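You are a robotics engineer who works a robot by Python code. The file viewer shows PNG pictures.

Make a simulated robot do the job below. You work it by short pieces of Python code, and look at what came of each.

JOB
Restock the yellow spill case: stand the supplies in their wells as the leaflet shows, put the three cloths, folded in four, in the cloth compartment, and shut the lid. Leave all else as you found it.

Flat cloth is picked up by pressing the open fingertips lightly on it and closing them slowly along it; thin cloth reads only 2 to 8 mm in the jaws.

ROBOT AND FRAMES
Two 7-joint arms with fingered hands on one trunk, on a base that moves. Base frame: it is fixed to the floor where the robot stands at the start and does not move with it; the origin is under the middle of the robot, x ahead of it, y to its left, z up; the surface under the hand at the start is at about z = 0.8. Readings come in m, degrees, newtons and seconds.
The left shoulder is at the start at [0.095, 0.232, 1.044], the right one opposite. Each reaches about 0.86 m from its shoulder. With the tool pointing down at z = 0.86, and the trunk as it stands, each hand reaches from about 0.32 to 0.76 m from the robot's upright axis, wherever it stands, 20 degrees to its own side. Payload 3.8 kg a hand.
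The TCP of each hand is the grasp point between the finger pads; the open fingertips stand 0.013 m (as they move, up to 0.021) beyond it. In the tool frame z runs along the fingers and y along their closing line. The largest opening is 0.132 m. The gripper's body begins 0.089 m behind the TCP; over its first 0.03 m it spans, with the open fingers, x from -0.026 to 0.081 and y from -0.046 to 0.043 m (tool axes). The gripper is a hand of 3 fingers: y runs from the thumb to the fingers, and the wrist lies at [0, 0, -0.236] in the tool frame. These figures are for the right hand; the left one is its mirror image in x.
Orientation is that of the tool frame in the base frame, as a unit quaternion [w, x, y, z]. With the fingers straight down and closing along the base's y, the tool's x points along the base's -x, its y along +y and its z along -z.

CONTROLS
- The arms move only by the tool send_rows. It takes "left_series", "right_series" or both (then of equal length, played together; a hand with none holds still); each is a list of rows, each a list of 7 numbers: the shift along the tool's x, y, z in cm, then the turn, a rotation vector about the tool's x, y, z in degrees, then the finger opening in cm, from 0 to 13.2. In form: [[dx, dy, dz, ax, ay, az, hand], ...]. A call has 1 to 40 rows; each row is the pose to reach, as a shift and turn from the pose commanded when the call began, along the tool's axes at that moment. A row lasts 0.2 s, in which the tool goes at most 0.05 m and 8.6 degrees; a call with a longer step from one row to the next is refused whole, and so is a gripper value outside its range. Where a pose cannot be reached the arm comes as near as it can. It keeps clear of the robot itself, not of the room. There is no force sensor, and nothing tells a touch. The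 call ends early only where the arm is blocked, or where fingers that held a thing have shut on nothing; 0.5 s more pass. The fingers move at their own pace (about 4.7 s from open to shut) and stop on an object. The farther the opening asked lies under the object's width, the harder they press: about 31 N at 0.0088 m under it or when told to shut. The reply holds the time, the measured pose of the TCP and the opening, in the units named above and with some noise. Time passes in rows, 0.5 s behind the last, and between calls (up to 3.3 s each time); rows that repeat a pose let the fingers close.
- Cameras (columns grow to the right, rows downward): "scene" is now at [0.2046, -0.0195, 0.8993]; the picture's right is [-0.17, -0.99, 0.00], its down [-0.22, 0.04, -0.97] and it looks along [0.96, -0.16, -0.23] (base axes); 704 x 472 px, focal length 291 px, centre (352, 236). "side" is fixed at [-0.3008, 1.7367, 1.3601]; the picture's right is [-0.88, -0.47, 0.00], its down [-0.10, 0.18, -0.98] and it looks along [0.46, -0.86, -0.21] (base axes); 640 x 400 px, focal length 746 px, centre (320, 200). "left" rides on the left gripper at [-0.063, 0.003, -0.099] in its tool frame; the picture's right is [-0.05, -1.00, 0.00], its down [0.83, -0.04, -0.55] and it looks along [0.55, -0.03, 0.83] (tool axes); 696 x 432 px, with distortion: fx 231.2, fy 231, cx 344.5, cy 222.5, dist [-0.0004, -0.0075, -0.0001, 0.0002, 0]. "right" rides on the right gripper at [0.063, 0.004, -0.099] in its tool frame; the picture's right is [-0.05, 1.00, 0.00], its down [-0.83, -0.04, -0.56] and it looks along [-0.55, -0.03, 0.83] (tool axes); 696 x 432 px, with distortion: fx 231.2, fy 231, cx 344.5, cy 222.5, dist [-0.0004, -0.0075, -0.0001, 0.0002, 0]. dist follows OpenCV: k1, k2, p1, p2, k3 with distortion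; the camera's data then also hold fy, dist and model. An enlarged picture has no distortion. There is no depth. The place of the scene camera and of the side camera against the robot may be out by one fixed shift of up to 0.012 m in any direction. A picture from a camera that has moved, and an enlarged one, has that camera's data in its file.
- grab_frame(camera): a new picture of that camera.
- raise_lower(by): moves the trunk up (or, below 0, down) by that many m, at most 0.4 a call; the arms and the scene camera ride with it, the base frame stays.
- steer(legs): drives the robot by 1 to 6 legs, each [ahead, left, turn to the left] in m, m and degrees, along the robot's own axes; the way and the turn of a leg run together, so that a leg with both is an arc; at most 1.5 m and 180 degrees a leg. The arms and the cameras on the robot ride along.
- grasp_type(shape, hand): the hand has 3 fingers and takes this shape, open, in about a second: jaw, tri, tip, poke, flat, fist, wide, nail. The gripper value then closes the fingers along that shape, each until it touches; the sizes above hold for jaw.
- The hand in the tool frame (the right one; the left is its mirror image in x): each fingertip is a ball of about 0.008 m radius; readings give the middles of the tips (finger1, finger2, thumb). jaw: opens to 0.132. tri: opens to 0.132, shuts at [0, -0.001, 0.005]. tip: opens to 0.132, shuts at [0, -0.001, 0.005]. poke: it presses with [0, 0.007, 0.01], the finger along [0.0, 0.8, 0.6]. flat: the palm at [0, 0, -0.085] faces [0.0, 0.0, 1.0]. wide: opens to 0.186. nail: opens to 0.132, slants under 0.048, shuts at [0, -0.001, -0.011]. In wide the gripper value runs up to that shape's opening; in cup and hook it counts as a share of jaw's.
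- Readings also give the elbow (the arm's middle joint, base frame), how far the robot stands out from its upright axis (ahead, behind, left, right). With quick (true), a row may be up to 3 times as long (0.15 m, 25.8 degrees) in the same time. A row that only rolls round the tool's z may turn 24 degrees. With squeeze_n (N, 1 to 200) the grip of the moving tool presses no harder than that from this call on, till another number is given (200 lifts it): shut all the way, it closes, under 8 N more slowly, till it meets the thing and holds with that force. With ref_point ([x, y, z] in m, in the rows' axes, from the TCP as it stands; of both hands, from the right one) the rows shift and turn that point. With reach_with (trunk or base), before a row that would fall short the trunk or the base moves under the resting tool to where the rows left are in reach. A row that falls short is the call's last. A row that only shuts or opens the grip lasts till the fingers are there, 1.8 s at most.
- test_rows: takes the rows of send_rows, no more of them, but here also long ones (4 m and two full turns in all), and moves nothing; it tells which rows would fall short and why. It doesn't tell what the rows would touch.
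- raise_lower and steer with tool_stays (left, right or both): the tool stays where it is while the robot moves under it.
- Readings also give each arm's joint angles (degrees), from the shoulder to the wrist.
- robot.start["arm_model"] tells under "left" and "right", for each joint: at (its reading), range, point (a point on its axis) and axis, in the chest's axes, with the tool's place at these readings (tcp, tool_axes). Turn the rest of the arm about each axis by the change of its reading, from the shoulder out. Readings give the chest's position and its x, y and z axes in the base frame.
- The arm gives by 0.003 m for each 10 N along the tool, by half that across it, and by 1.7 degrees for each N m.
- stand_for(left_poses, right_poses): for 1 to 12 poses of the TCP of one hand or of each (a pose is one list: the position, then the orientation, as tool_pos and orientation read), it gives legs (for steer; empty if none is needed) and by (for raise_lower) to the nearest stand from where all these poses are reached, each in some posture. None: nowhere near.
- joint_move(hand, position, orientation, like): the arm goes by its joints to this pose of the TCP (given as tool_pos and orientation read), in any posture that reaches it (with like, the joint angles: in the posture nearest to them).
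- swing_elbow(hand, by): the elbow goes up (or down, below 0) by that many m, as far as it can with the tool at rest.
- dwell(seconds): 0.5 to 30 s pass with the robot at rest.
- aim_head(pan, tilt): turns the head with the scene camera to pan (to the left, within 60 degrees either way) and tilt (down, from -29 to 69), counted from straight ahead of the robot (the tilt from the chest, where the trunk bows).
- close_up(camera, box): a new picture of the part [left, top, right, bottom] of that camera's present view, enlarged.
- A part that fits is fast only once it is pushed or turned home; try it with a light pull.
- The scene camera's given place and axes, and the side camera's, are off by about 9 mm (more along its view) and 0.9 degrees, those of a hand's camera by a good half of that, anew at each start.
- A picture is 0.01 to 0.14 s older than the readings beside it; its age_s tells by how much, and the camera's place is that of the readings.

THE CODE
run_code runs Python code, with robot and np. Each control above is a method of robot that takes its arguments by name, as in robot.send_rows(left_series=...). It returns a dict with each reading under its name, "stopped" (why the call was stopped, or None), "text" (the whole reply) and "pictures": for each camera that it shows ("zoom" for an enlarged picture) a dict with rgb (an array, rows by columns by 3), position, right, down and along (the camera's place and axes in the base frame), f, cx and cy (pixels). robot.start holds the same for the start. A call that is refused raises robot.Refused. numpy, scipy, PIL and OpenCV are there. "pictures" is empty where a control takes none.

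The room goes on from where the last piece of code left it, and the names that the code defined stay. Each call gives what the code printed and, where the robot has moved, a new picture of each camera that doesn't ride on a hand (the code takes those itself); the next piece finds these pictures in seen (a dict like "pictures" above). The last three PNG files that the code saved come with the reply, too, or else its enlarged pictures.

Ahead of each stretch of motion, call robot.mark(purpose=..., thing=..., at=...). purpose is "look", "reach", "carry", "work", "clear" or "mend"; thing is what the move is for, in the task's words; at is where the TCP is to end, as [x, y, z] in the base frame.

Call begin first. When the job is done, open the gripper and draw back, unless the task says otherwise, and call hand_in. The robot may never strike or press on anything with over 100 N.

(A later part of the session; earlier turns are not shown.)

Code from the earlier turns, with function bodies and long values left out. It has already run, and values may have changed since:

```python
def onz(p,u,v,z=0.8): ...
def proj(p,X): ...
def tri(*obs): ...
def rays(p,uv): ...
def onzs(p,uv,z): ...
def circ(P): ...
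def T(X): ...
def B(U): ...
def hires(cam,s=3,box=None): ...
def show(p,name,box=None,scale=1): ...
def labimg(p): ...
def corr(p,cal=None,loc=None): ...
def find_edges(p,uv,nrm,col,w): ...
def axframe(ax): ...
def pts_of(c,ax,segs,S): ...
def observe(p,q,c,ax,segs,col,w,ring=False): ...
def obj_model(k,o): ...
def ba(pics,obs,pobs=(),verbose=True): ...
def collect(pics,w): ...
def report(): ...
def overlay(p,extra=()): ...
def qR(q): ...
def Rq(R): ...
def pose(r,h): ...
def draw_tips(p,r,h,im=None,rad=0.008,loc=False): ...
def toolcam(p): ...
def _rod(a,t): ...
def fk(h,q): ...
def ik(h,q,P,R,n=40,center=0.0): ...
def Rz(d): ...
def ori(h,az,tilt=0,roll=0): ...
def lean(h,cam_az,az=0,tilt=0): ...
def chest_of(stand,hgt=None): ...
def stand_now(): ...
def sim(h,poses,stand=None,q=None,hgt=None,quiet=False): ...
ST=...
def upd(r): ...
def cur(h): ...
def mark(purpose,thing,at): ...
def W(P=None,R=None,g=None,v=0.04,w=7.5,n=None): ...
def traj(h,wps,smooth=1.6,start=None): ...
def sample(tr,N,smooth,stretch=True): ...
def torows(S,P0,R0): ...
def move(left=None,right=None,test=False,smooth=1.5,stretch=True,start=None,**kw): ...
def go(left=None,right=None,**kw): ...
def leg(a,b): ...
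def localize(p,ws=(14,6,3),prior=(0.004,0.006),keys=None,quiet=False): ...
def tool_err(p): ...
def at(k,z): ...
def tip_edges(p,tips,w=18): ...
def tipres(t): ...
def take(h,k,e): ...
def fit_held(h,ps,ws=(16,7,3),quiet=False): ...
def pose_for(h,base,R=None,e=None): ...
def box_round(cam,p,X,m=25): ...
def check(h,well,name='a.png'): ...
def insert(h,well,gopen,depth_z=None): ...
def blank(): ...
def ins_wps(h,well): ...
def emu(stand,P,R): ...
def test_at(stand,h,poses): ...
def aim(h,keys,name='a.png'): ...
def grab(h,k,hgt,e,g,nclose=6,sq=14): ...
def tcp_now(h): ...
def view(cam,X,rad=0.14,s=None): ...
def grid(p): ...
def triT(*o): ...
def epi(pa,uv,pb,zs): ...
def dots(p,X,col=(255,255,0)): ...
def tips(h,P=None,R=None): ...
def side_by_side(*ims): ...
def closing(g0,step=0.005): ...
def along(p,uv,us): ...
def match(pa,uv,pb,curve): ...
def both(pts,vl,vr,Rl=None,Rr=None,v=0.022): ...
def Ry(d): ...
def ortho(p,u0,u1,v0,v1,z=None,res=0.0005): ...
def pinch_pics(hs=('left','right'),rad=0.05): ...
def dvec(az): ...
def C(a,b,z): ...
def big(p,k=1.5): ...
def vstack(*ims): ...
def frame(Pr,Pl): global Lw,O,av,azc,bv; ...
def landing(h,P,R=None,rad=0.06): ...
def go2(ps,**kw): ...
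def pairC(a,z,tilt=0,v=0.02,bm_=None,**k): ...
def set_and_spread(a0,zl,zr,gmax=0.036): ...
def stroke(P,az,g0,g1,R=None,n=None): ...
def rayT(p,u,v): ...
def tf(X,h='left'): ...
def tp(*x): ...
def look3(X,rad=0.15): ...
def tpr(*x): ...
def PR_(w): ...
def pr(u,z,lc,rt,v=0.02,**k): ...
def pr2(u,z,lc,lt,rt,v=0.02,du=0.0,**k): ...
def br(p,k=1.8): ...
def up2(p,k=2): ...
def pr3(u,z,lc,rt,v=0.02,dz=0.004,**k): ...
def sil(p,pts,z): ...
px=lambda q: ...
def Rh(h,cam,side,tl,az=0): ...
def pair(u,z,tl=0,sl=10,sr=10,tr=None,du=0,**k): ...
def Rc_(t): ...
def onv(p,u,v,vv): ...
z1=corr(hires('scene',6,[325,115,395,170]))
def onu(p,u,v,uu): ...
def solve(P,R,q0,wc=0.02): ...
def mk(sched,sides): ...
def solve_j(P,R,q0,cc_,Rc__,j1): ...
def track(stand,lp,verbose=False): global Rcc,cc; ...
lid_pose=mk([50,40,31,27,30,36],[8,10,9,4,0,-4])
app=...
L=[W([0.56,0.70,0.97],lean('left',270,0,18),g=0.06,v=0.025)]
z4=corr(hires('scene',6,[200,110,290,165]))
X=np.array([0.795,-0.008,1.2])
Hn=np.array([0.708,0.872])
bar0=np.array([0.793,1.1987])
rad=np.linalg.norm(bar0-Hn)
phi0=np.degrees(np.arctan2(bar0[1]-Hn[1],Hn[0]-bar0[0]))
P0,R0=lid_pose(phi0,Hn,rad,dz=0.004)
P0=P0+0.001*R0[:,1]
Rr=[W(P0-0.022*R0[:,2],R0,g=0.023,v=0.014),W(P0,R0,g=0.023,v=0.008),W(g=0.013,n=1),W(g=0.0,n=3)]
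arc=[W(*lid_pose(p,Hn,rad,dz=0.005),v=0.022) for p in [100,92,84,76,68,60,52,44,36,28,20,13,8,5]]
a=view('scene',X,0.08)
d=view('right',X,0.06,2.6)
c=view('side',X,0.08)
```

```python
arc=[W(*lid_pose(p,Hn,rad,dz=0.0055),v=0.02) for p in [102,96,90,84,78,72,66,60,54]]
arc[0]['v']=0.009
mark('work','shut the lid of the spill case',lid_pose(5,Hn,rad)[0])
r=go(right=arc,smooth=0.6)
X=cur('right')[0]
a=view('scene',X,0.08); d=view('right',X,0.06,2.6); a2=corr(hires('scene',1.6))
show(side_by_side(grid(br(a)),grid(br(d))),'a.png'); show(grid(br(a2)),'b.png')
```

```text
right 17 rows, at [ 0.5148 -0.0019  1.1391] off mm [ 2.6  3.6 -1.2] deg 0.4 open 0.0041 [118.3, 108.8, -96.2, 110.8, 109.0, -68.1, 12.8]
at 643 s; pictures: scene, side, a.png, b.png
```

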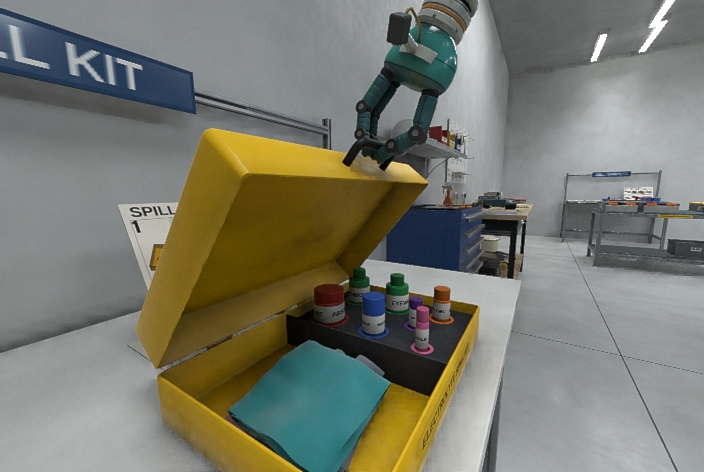

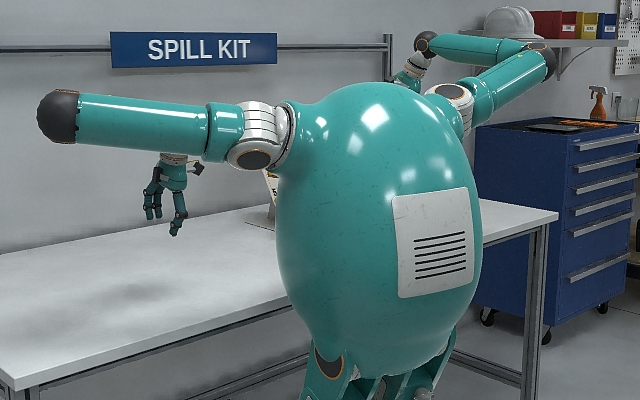

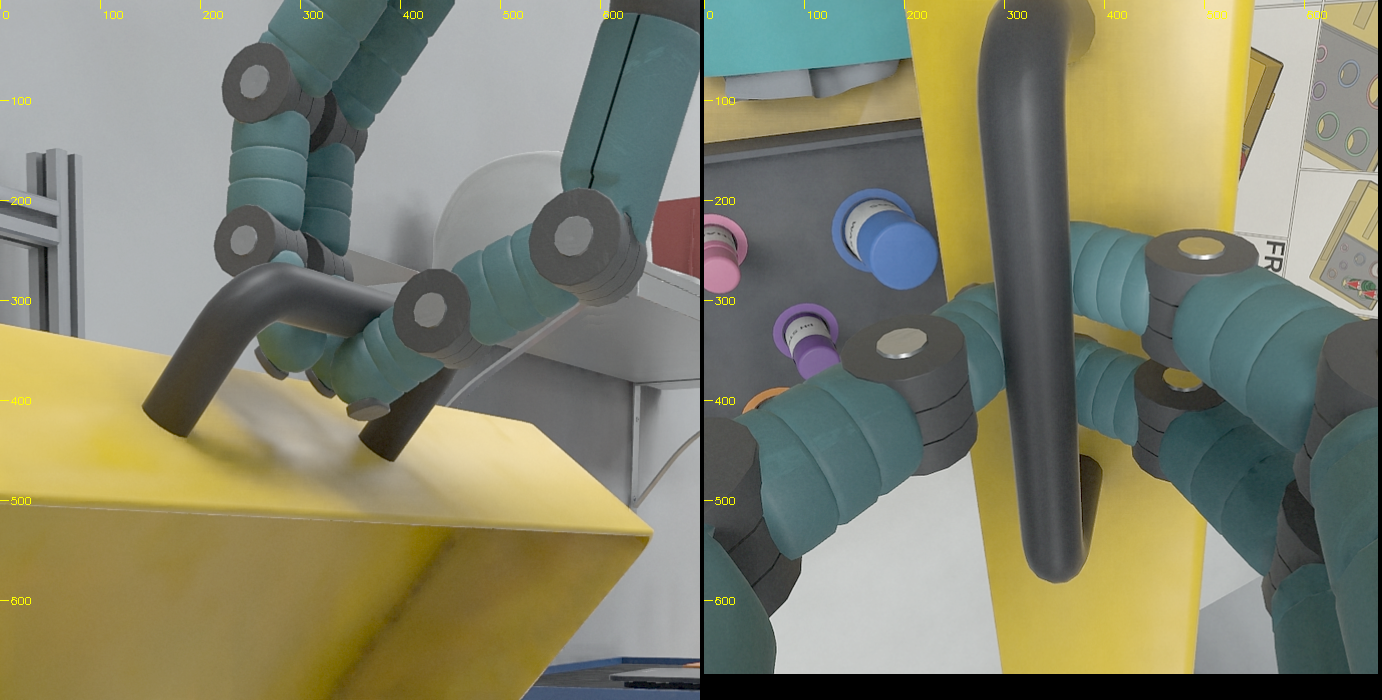

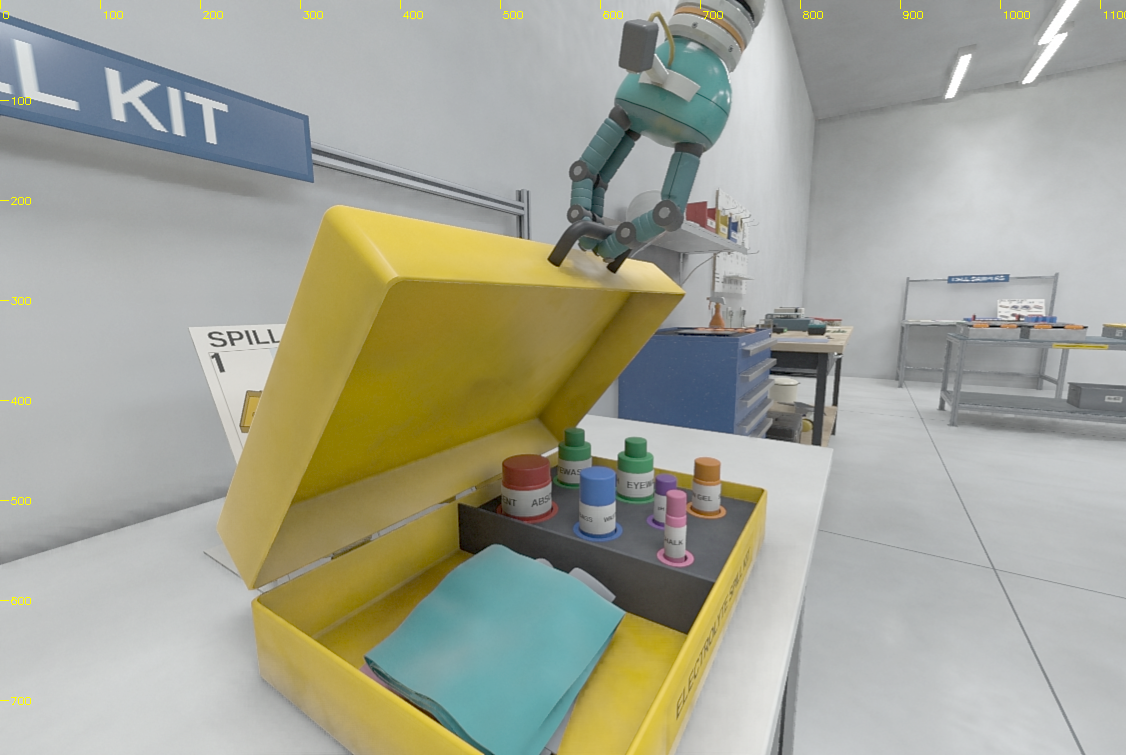

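```python
Ys=[]
for uv in [(300,292),(340,305),(370,313)]:
    Y,res=match(a,uv,d,[(320,80),(324,200),(338,400),(350,540)]); Ys.append(Y); print(Y,res,tf(Y,'right'),np.linalg.norm(Y[[0,2]]-Hn),np.degrees(np.arctan2(Y[2]-Hn[1],Hn[0]-Y[0])))
print(tips('right')); print(triT((a,360,375),(d,275,335)))
print('case corner',T(onz(a2,259,676,0.8034)),T(onz(a2,766,489,0.867)))
e=corr(hires('right',5,[380,130,620,380])); show(np.rot90(br(e,1.3)['rgb'],1).copy(),'a.png')
```

```text
[0.5107 0.0298 1.1474] [0.0001, 0.0001] [ 0.0324 -0.0003 -0.0066] 0.3387708863398907 54.375413567062346
[0.5104 0.0118 1.1469] [0.0001, 0.0001] [ 0.0144 -0.0004 -0.0078] 0.338570648901465 54.296757314125976
[ 0.5102 -0.0026  1.147 ] [0.0001, 0.0001] [ 0.     -0.0004 -0.0091] 0.3387285393870892 54.26667736529525
[[ 0.5231  0.0102  1.1399]
 [ 0.5216 -0.0137  1.1378]
 [ 0.5095 -0.0024  1.1325]]
(array([ 0.5081, -0.0002,  1.1328]), [0.0028, 0.0028])
case corner [0.7059 0.2107 0.8034] [ 0.4051 -0.2224  0.867 ]
at 643 s; pictures: a.png
```

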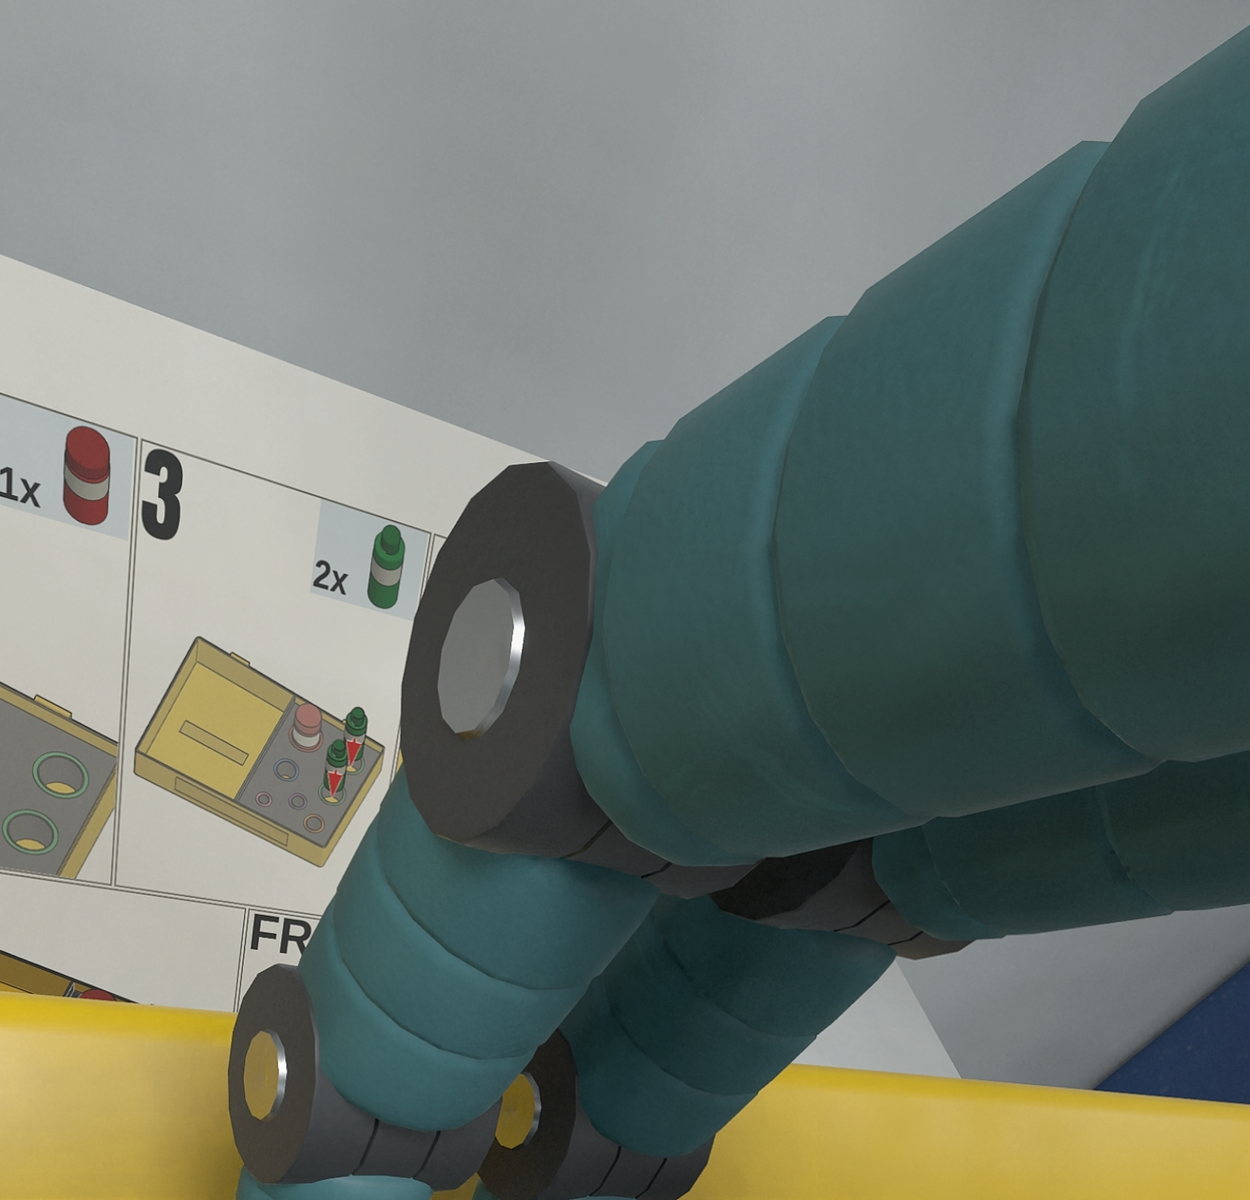

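```python
rad=0.3384; vb=-0.002
lid_pose=mk([50,40,31,27,30,36],[6,7,7,4.5,0,-4])
arc=[W(*lid_pose(p,Hn,rad,dz=0.008),v=v_) for p,v_ in [(49,0.014),(43,0.02),(37,0.02),(31,0.02),(25,0.02),(19,0.018),(14,0.015),(10,0.012),(7,0.009),(4.8,0.006)]]
assert move(right=arc,test=True)
mark('work','shut the lid of the spill case',PR_(arc[-1])[0])
r=go(right=arc,smooth=0.6)
X=cur('right')[0]
a=view('scene',X,0.10); d=view('right',X,0.08,2.4); a2=corr(hires('scene',2.5,[100,190,560,472]))
show(side_by_side(grid(br(a)),grid(br(d))),'a.png'); show(grid(br(a2)),'b.png')
```

```text
21 rows: every row is in reach
right 20 rows, at [ 0.3781 -0.0005  0.9007] off mm [1.2 0.8 5.5] deg 0.5 open 0.0 [85.2, 125.4, -132.1, 131.8, 94.2, 10.7, -14.2]
at 647 s; pictures: scene, side, a.png, b.png
```

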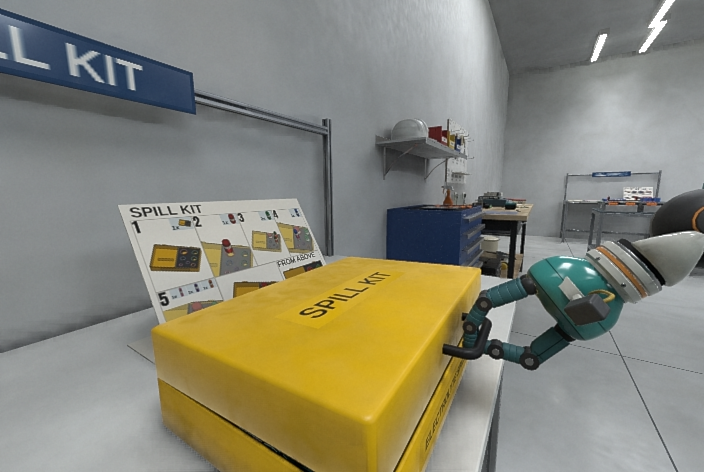

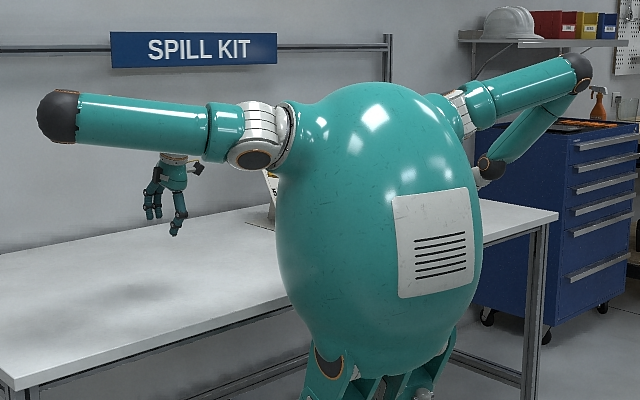

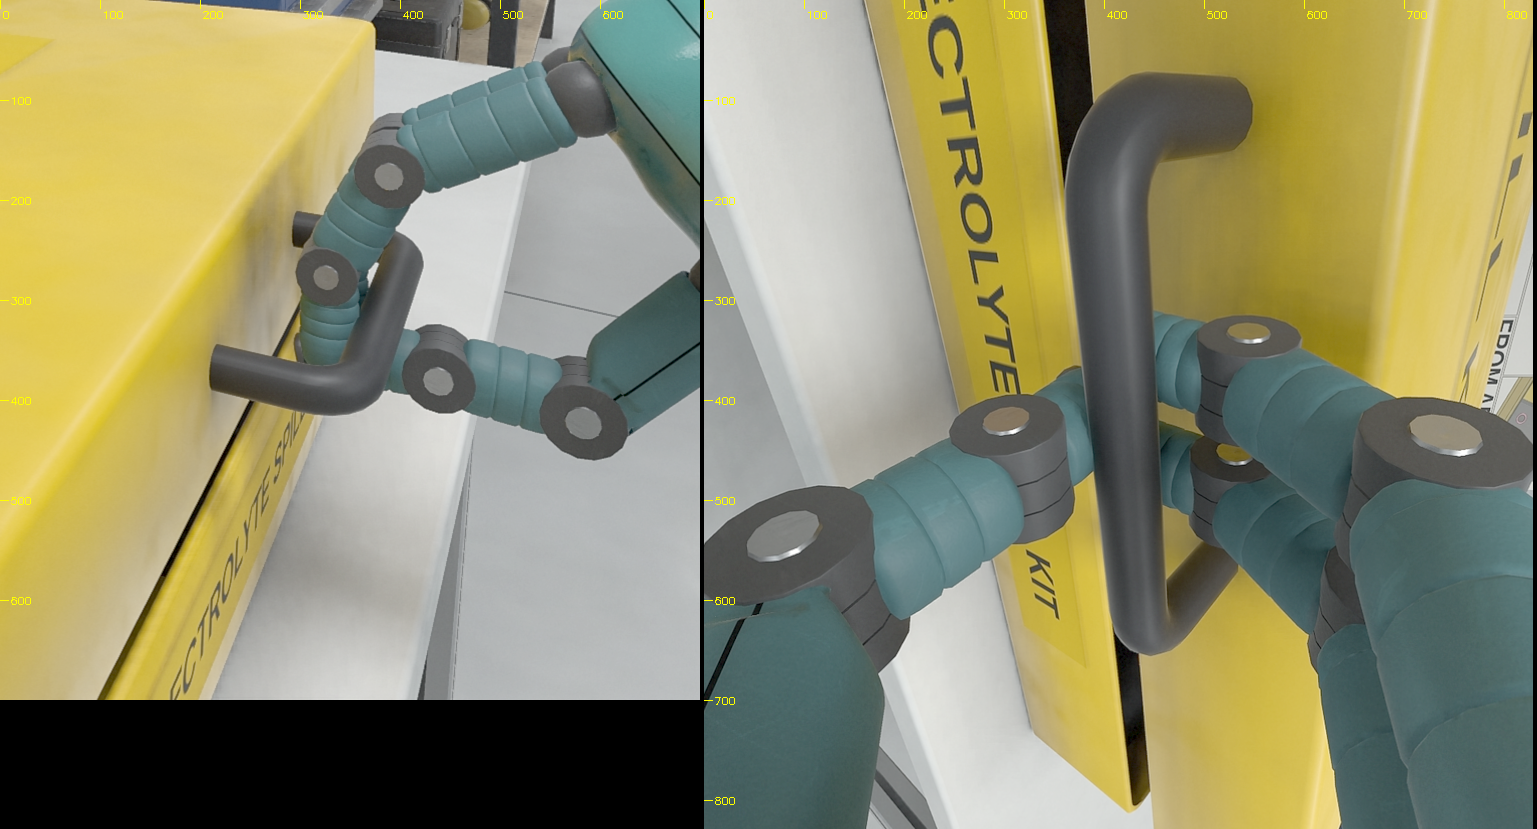

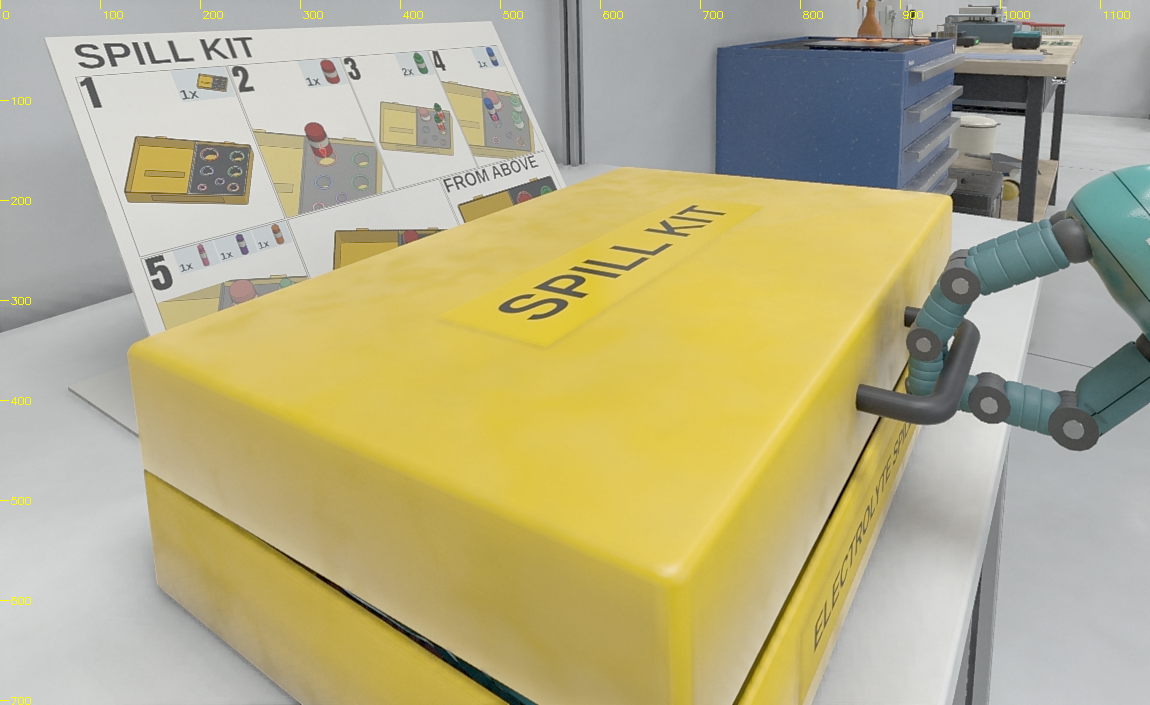

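```python
r=robot.grab_frame(camera='right'); print([k for k in r if k not in('pictures','text')]); 
try: upd(r)
except Exception as ex: print(ex)
print(cur('right')[0],ST['right_opening'],tips('right'))
a=view('scene',X,0.10); d=view('right',X,0.08,2.4)
for uv in [(372,355),(385,315),(398,280)]:
    Y,res=match(a,uv,d,[(403,190),(412,350),(428,520),(440,620)]); print(Y,res,tf(Y,'right'),np.linalg.norm(Y[[0,2]]-Hn),np.degrees(np.arctan2(Y[2]-Hn[1],Hn[0]-Y[0])))
print('lid top back',onv(a2,129,350,0.208),'front',onv(a2,678,583,0.215))
print('lid rim',[onv(a2,*uv,vv) for uv,vv in [((145,469),0.209),((330,574),0.212),((530,700),0.214)]])
print('base rim',[onv(a2,*uv,vv) for uv,vv in [((145,472),0.209),((330,581),0.212),((505,703),0.214)]])
def onu2(p,u,v):  return onu(p,u,v,0.409)
print('front gap',[(onu2(d,*p1),onu2(d,*p2)) for p1,p2 in [((385,50),(350,50)),((438,680),(414,680))]])
z5=corr(hires('scene',6,[150,365,330,472])); show(grid(br(z5,1.4)),'a.png'); show(side_by_side(grid(br(a)),grid(br(d))),'b.png')
```

```text
['stopped', 'taken']
[ 0.3781 -0.0005  0.9007] 0.0 [[ 0.3836  0.0118  0.9021]
 [ 0.3847 -0.0122  0.9008]
 [ 0.377  -0.001   0.8962]]
[0.3707 0.0128 0.9078] [0.0, 0.0] [ 0.0143  0.0006 -0.0088] 0.33916296232788234 6.057742397416673
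[ 0.3707 -0.0111  0.9085] [0.0001, 0.0001] [-0.0095  0.0014 -0.0116] 0.3392922830736233 6.171518655701144
[ 0.3703 -0.0344  0.9096] [0.0001, 0.0001] [-0.0325  0.0023 -0.015 ] 0.3398305963051215 6.353133066839567
lid top back [0.7099 0.208  0.9248] front [0.4079 0.215  0.9429]
lid rim [array([0.7057, 0.209 , 0.8641]), array([0.558 , 0.212 , 0.8753]), array([0.4592, 0.214 , 0.8783])]
base rim [array([0.7061, 0.209 , 0.8624]), array([0.5584, 0.212 , 0.8722]), array([0.4695, 0.214 , 0.8714])]
front gap [(array([0.409 , 0.0629, 0.8728]), array([0.409 , 0.0642, 0.8627])), (array([ 0.409 , -0.1299,  0.8743]), array([ 0.409 , -0.1395,  0.8619]))]
at 647 s; pictures: a.png, b.png
```

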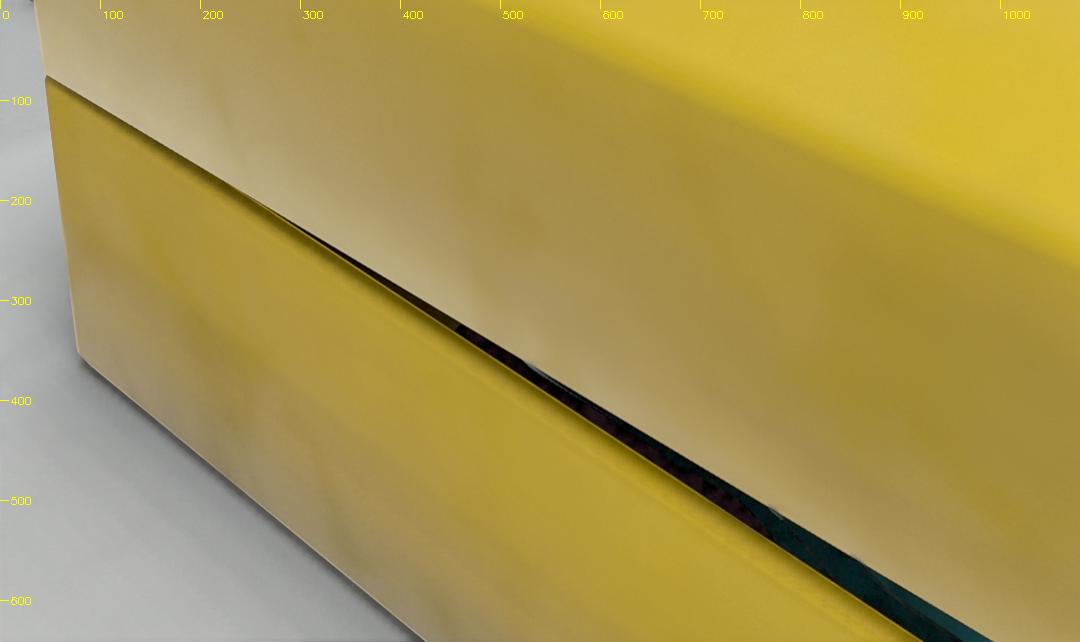

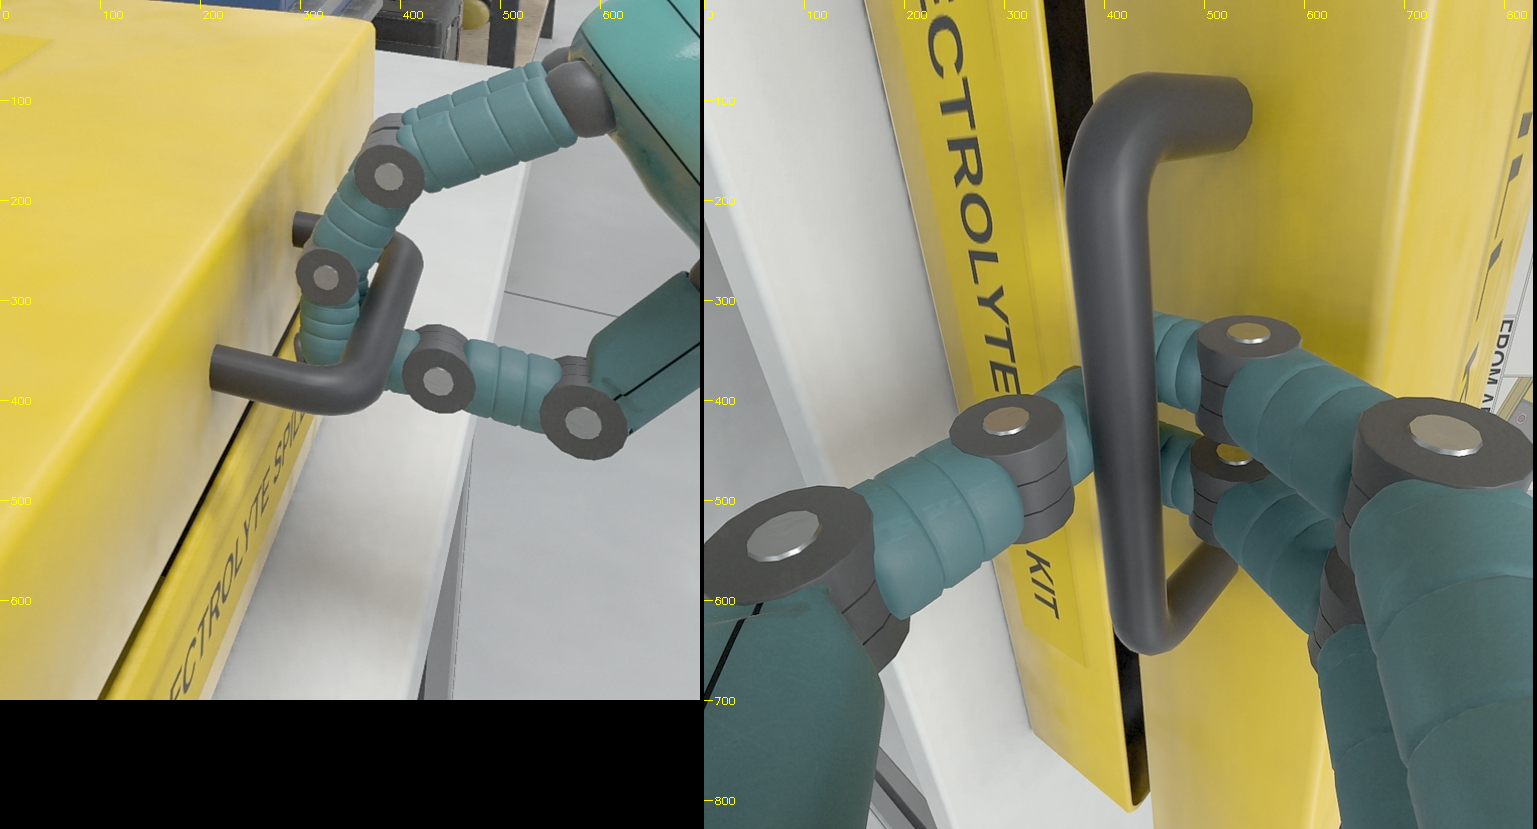

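```python
Pr,Rr0=cur('right')
Rr=[W(Pr+[-0.001,0,-0.0145],Rr0,v=0.004)]
mark('work','shut the lid of the spill case',PR_(Rr[0])[0])
r=go(right=Rr,smooth=0)
X=cur('right')[0]
a=view('scene',X,0.10); d=view('right',X,0.08,2.4); z5=corr(hires('scene',6,[150,365,330,472]))
show(grid(br(z5,1.4)),'a.png'); show(side_by_side(grid(br(a)),grid(br(d))),'b.png')
```

```text
right 4 rows, at [ 0.3769 -0.0008  0.8869] off mm [-0.2 -0.3  0.7] deg 0.2 open 0.0 [73.7, 120.8, -125.0, 131.0, 96.4, 17.5, -15.2]
at 649 s; pictures: scene, side, a.png, b.png
```

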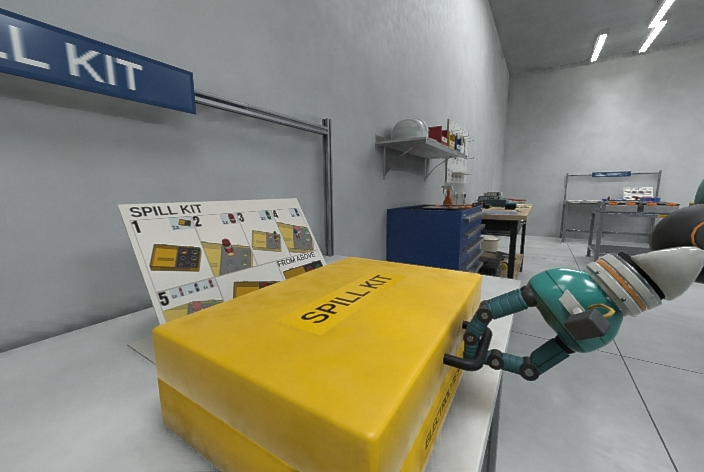

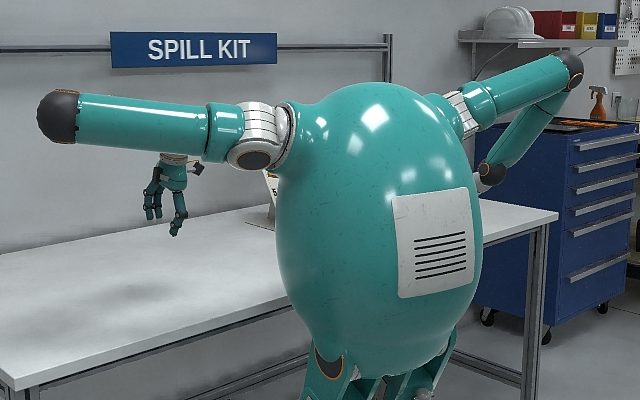

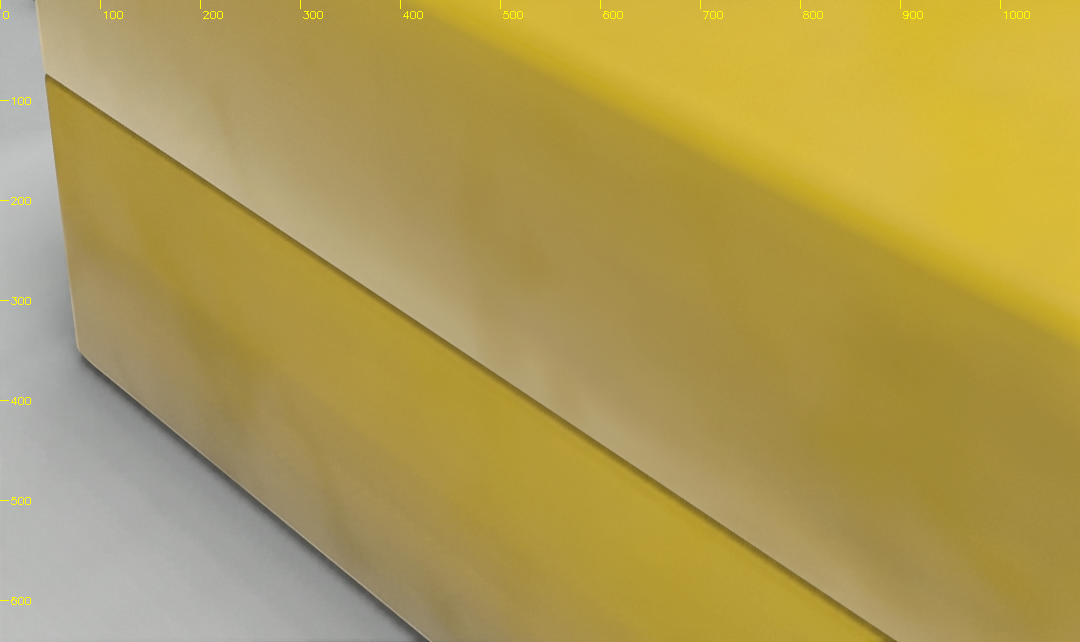

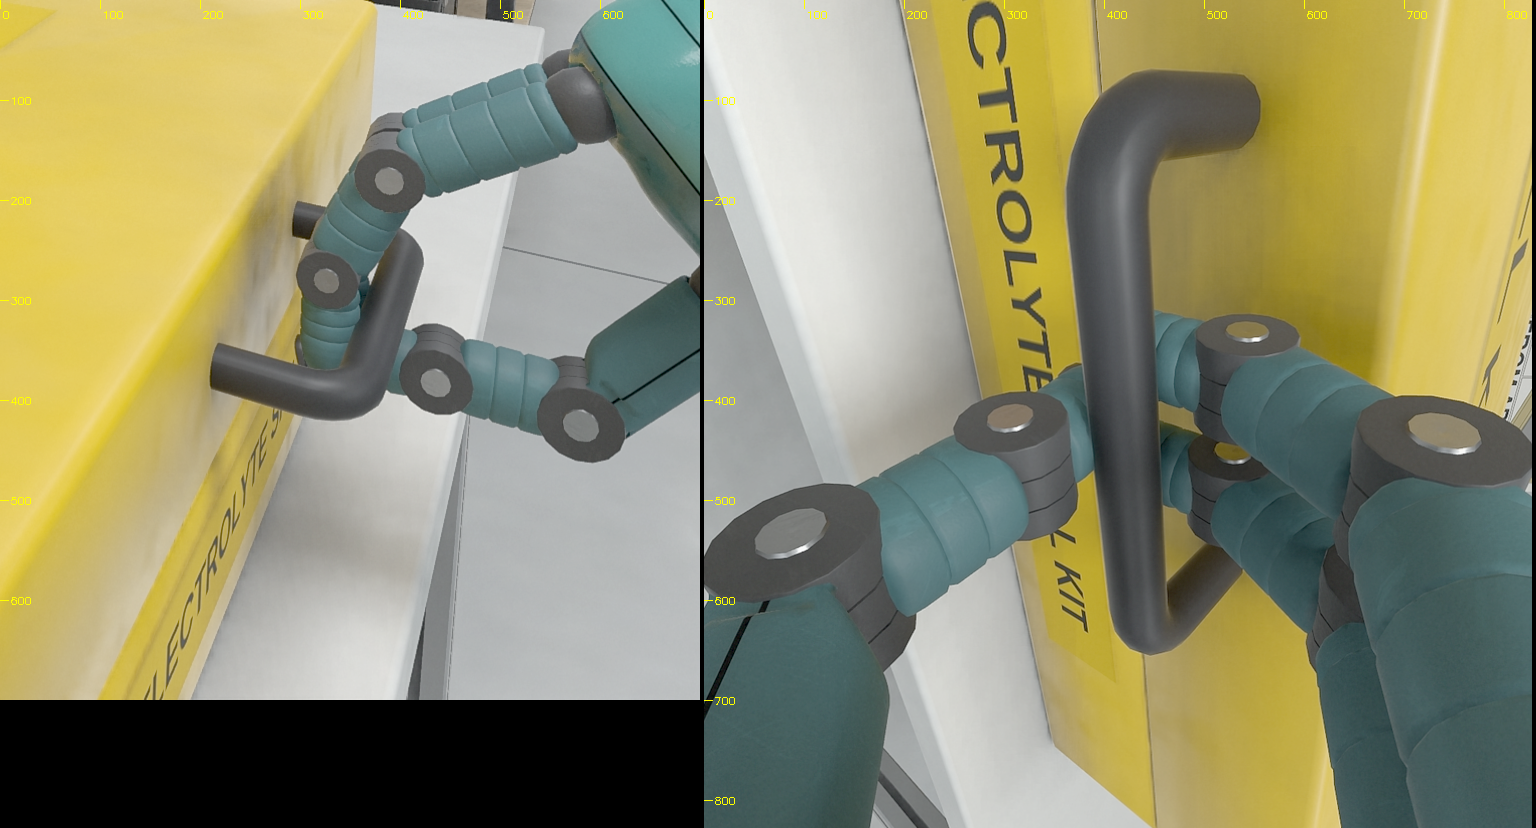

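```python
Pr,Rr0=cur('right')
Rr=[W(tpr(0,0.001,0),Rr0,g=0.012,n=1),W(g=0.025,n=1),W(tpr(0,0.001,-0.015),Rr0,v=0.008),W(tpr(0,0.001,-0.04),Rr0,v=0.015),W([0.305,-0.03,0.935],Rz(-12)@lean('right',90,0,38),g=0.06,v=0.022),W([0.285,-0.05,0.95],Rz(-15)@lean('right',90,0,32),g=0.085,v=0.012)]
ok=move(right=Rr,test=True); print(ok)
assert ok
mark('clear','let go of the lid handle',[0.285,-0.05,0.95])
r=go(right=Rr,smooth=0.4,squeeze_n=200)
a2=corr(hires('scene',2.5,[100,190,620,472])); d=corr(hires('right',1.8))
show(br(a2,1.3),'a.png'); show(br(d,1.3),'b.png')
print(cur('right')[0],cur('left')[0],ST['right_opening'],ST['left_opening'])
```

```text
13 rows: every row is in reach
True
right 12 rows, at [ 0.282  -0.051   0.9472] off mm [-3.  -1.  -2.8] deg 0.2 open 0.0847 [35.9, 143.8, -85.6, 140.9, 141.2, 3.6, -35.3]
[ 0.282  -0.051   0.9472] [0.5599 0.7002 0.9698] 0.0847 0.0598
at 653 s; pictures: scene, side, a.png, b.png
```

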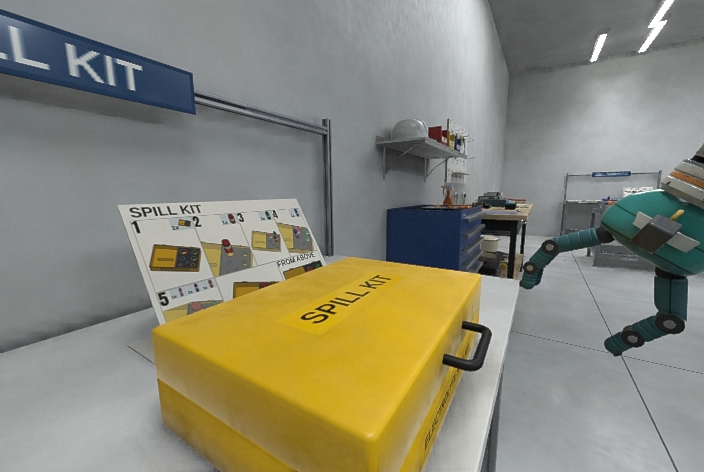

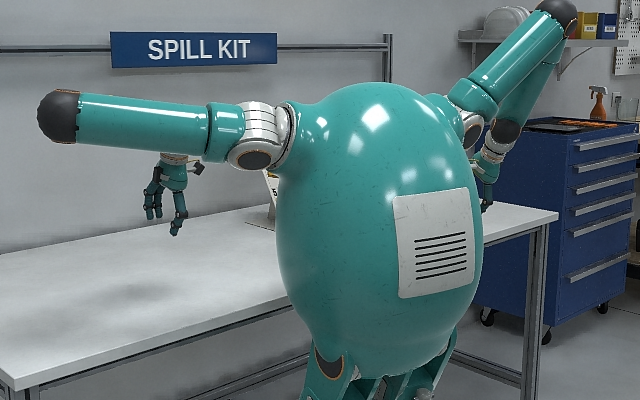

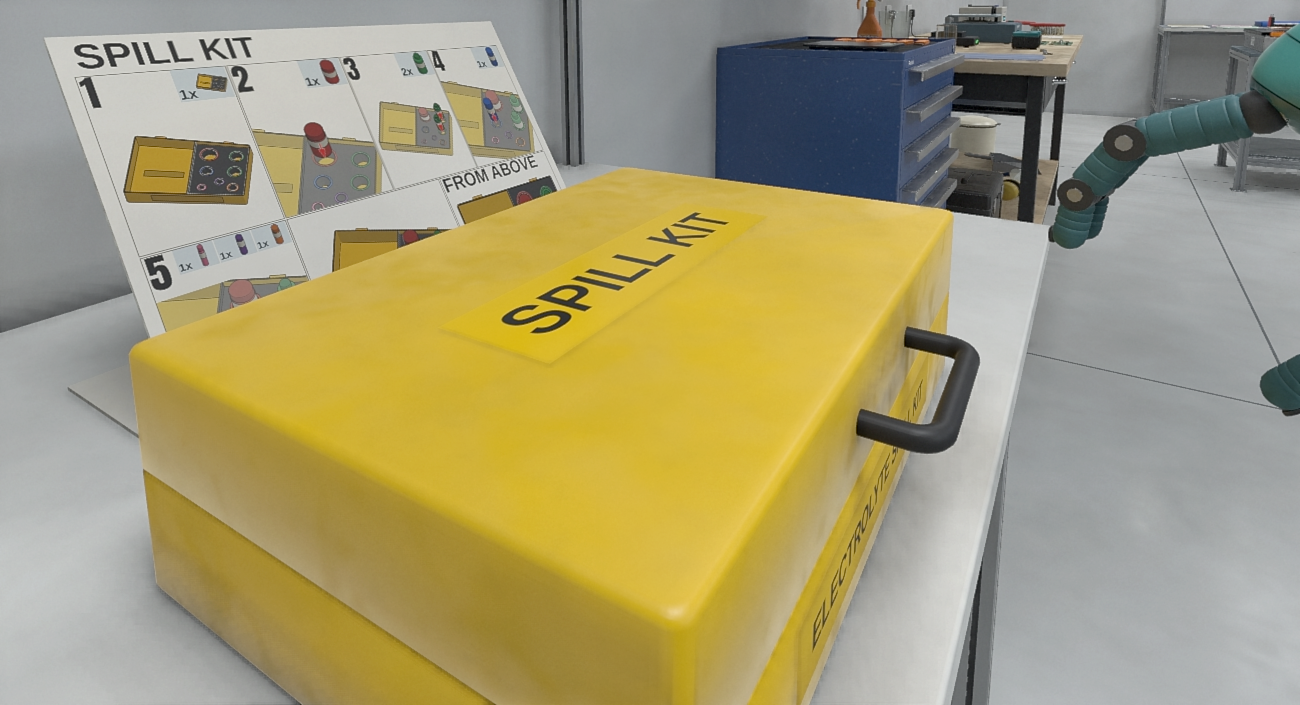

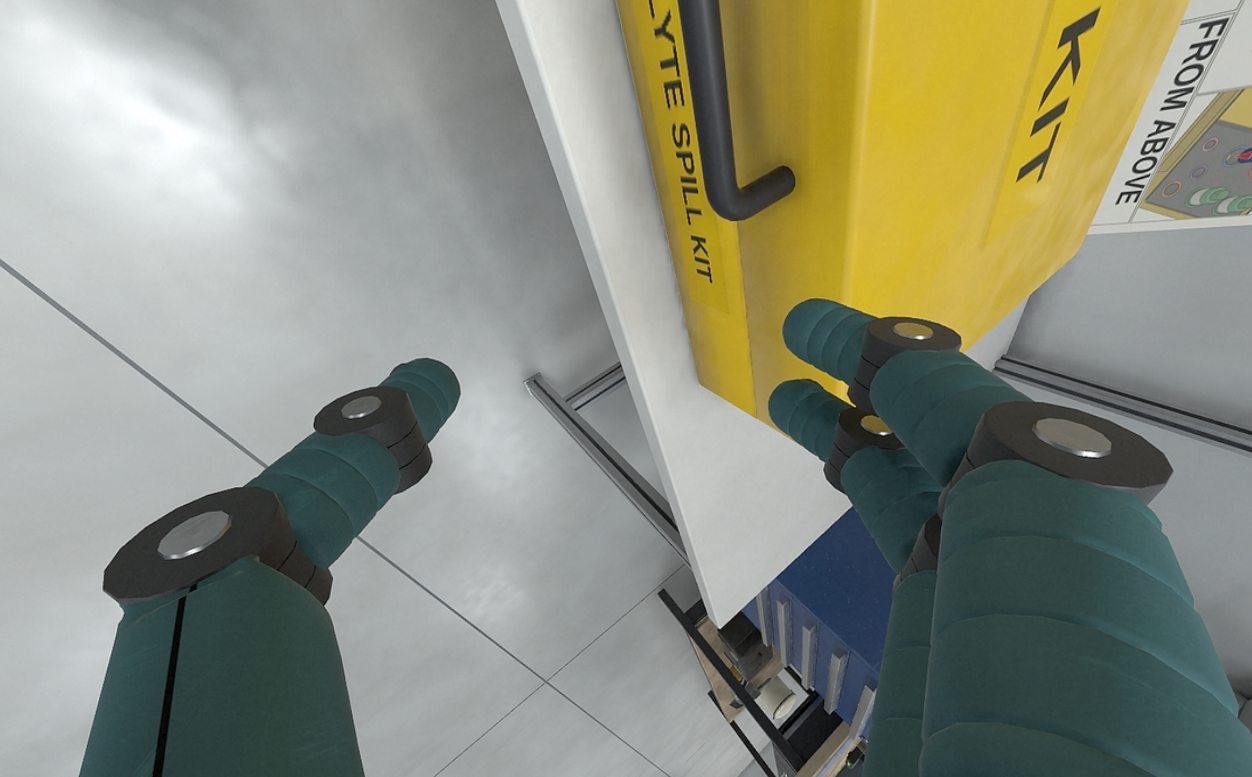

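Request:
hand_in()

```text
Handed in.
```

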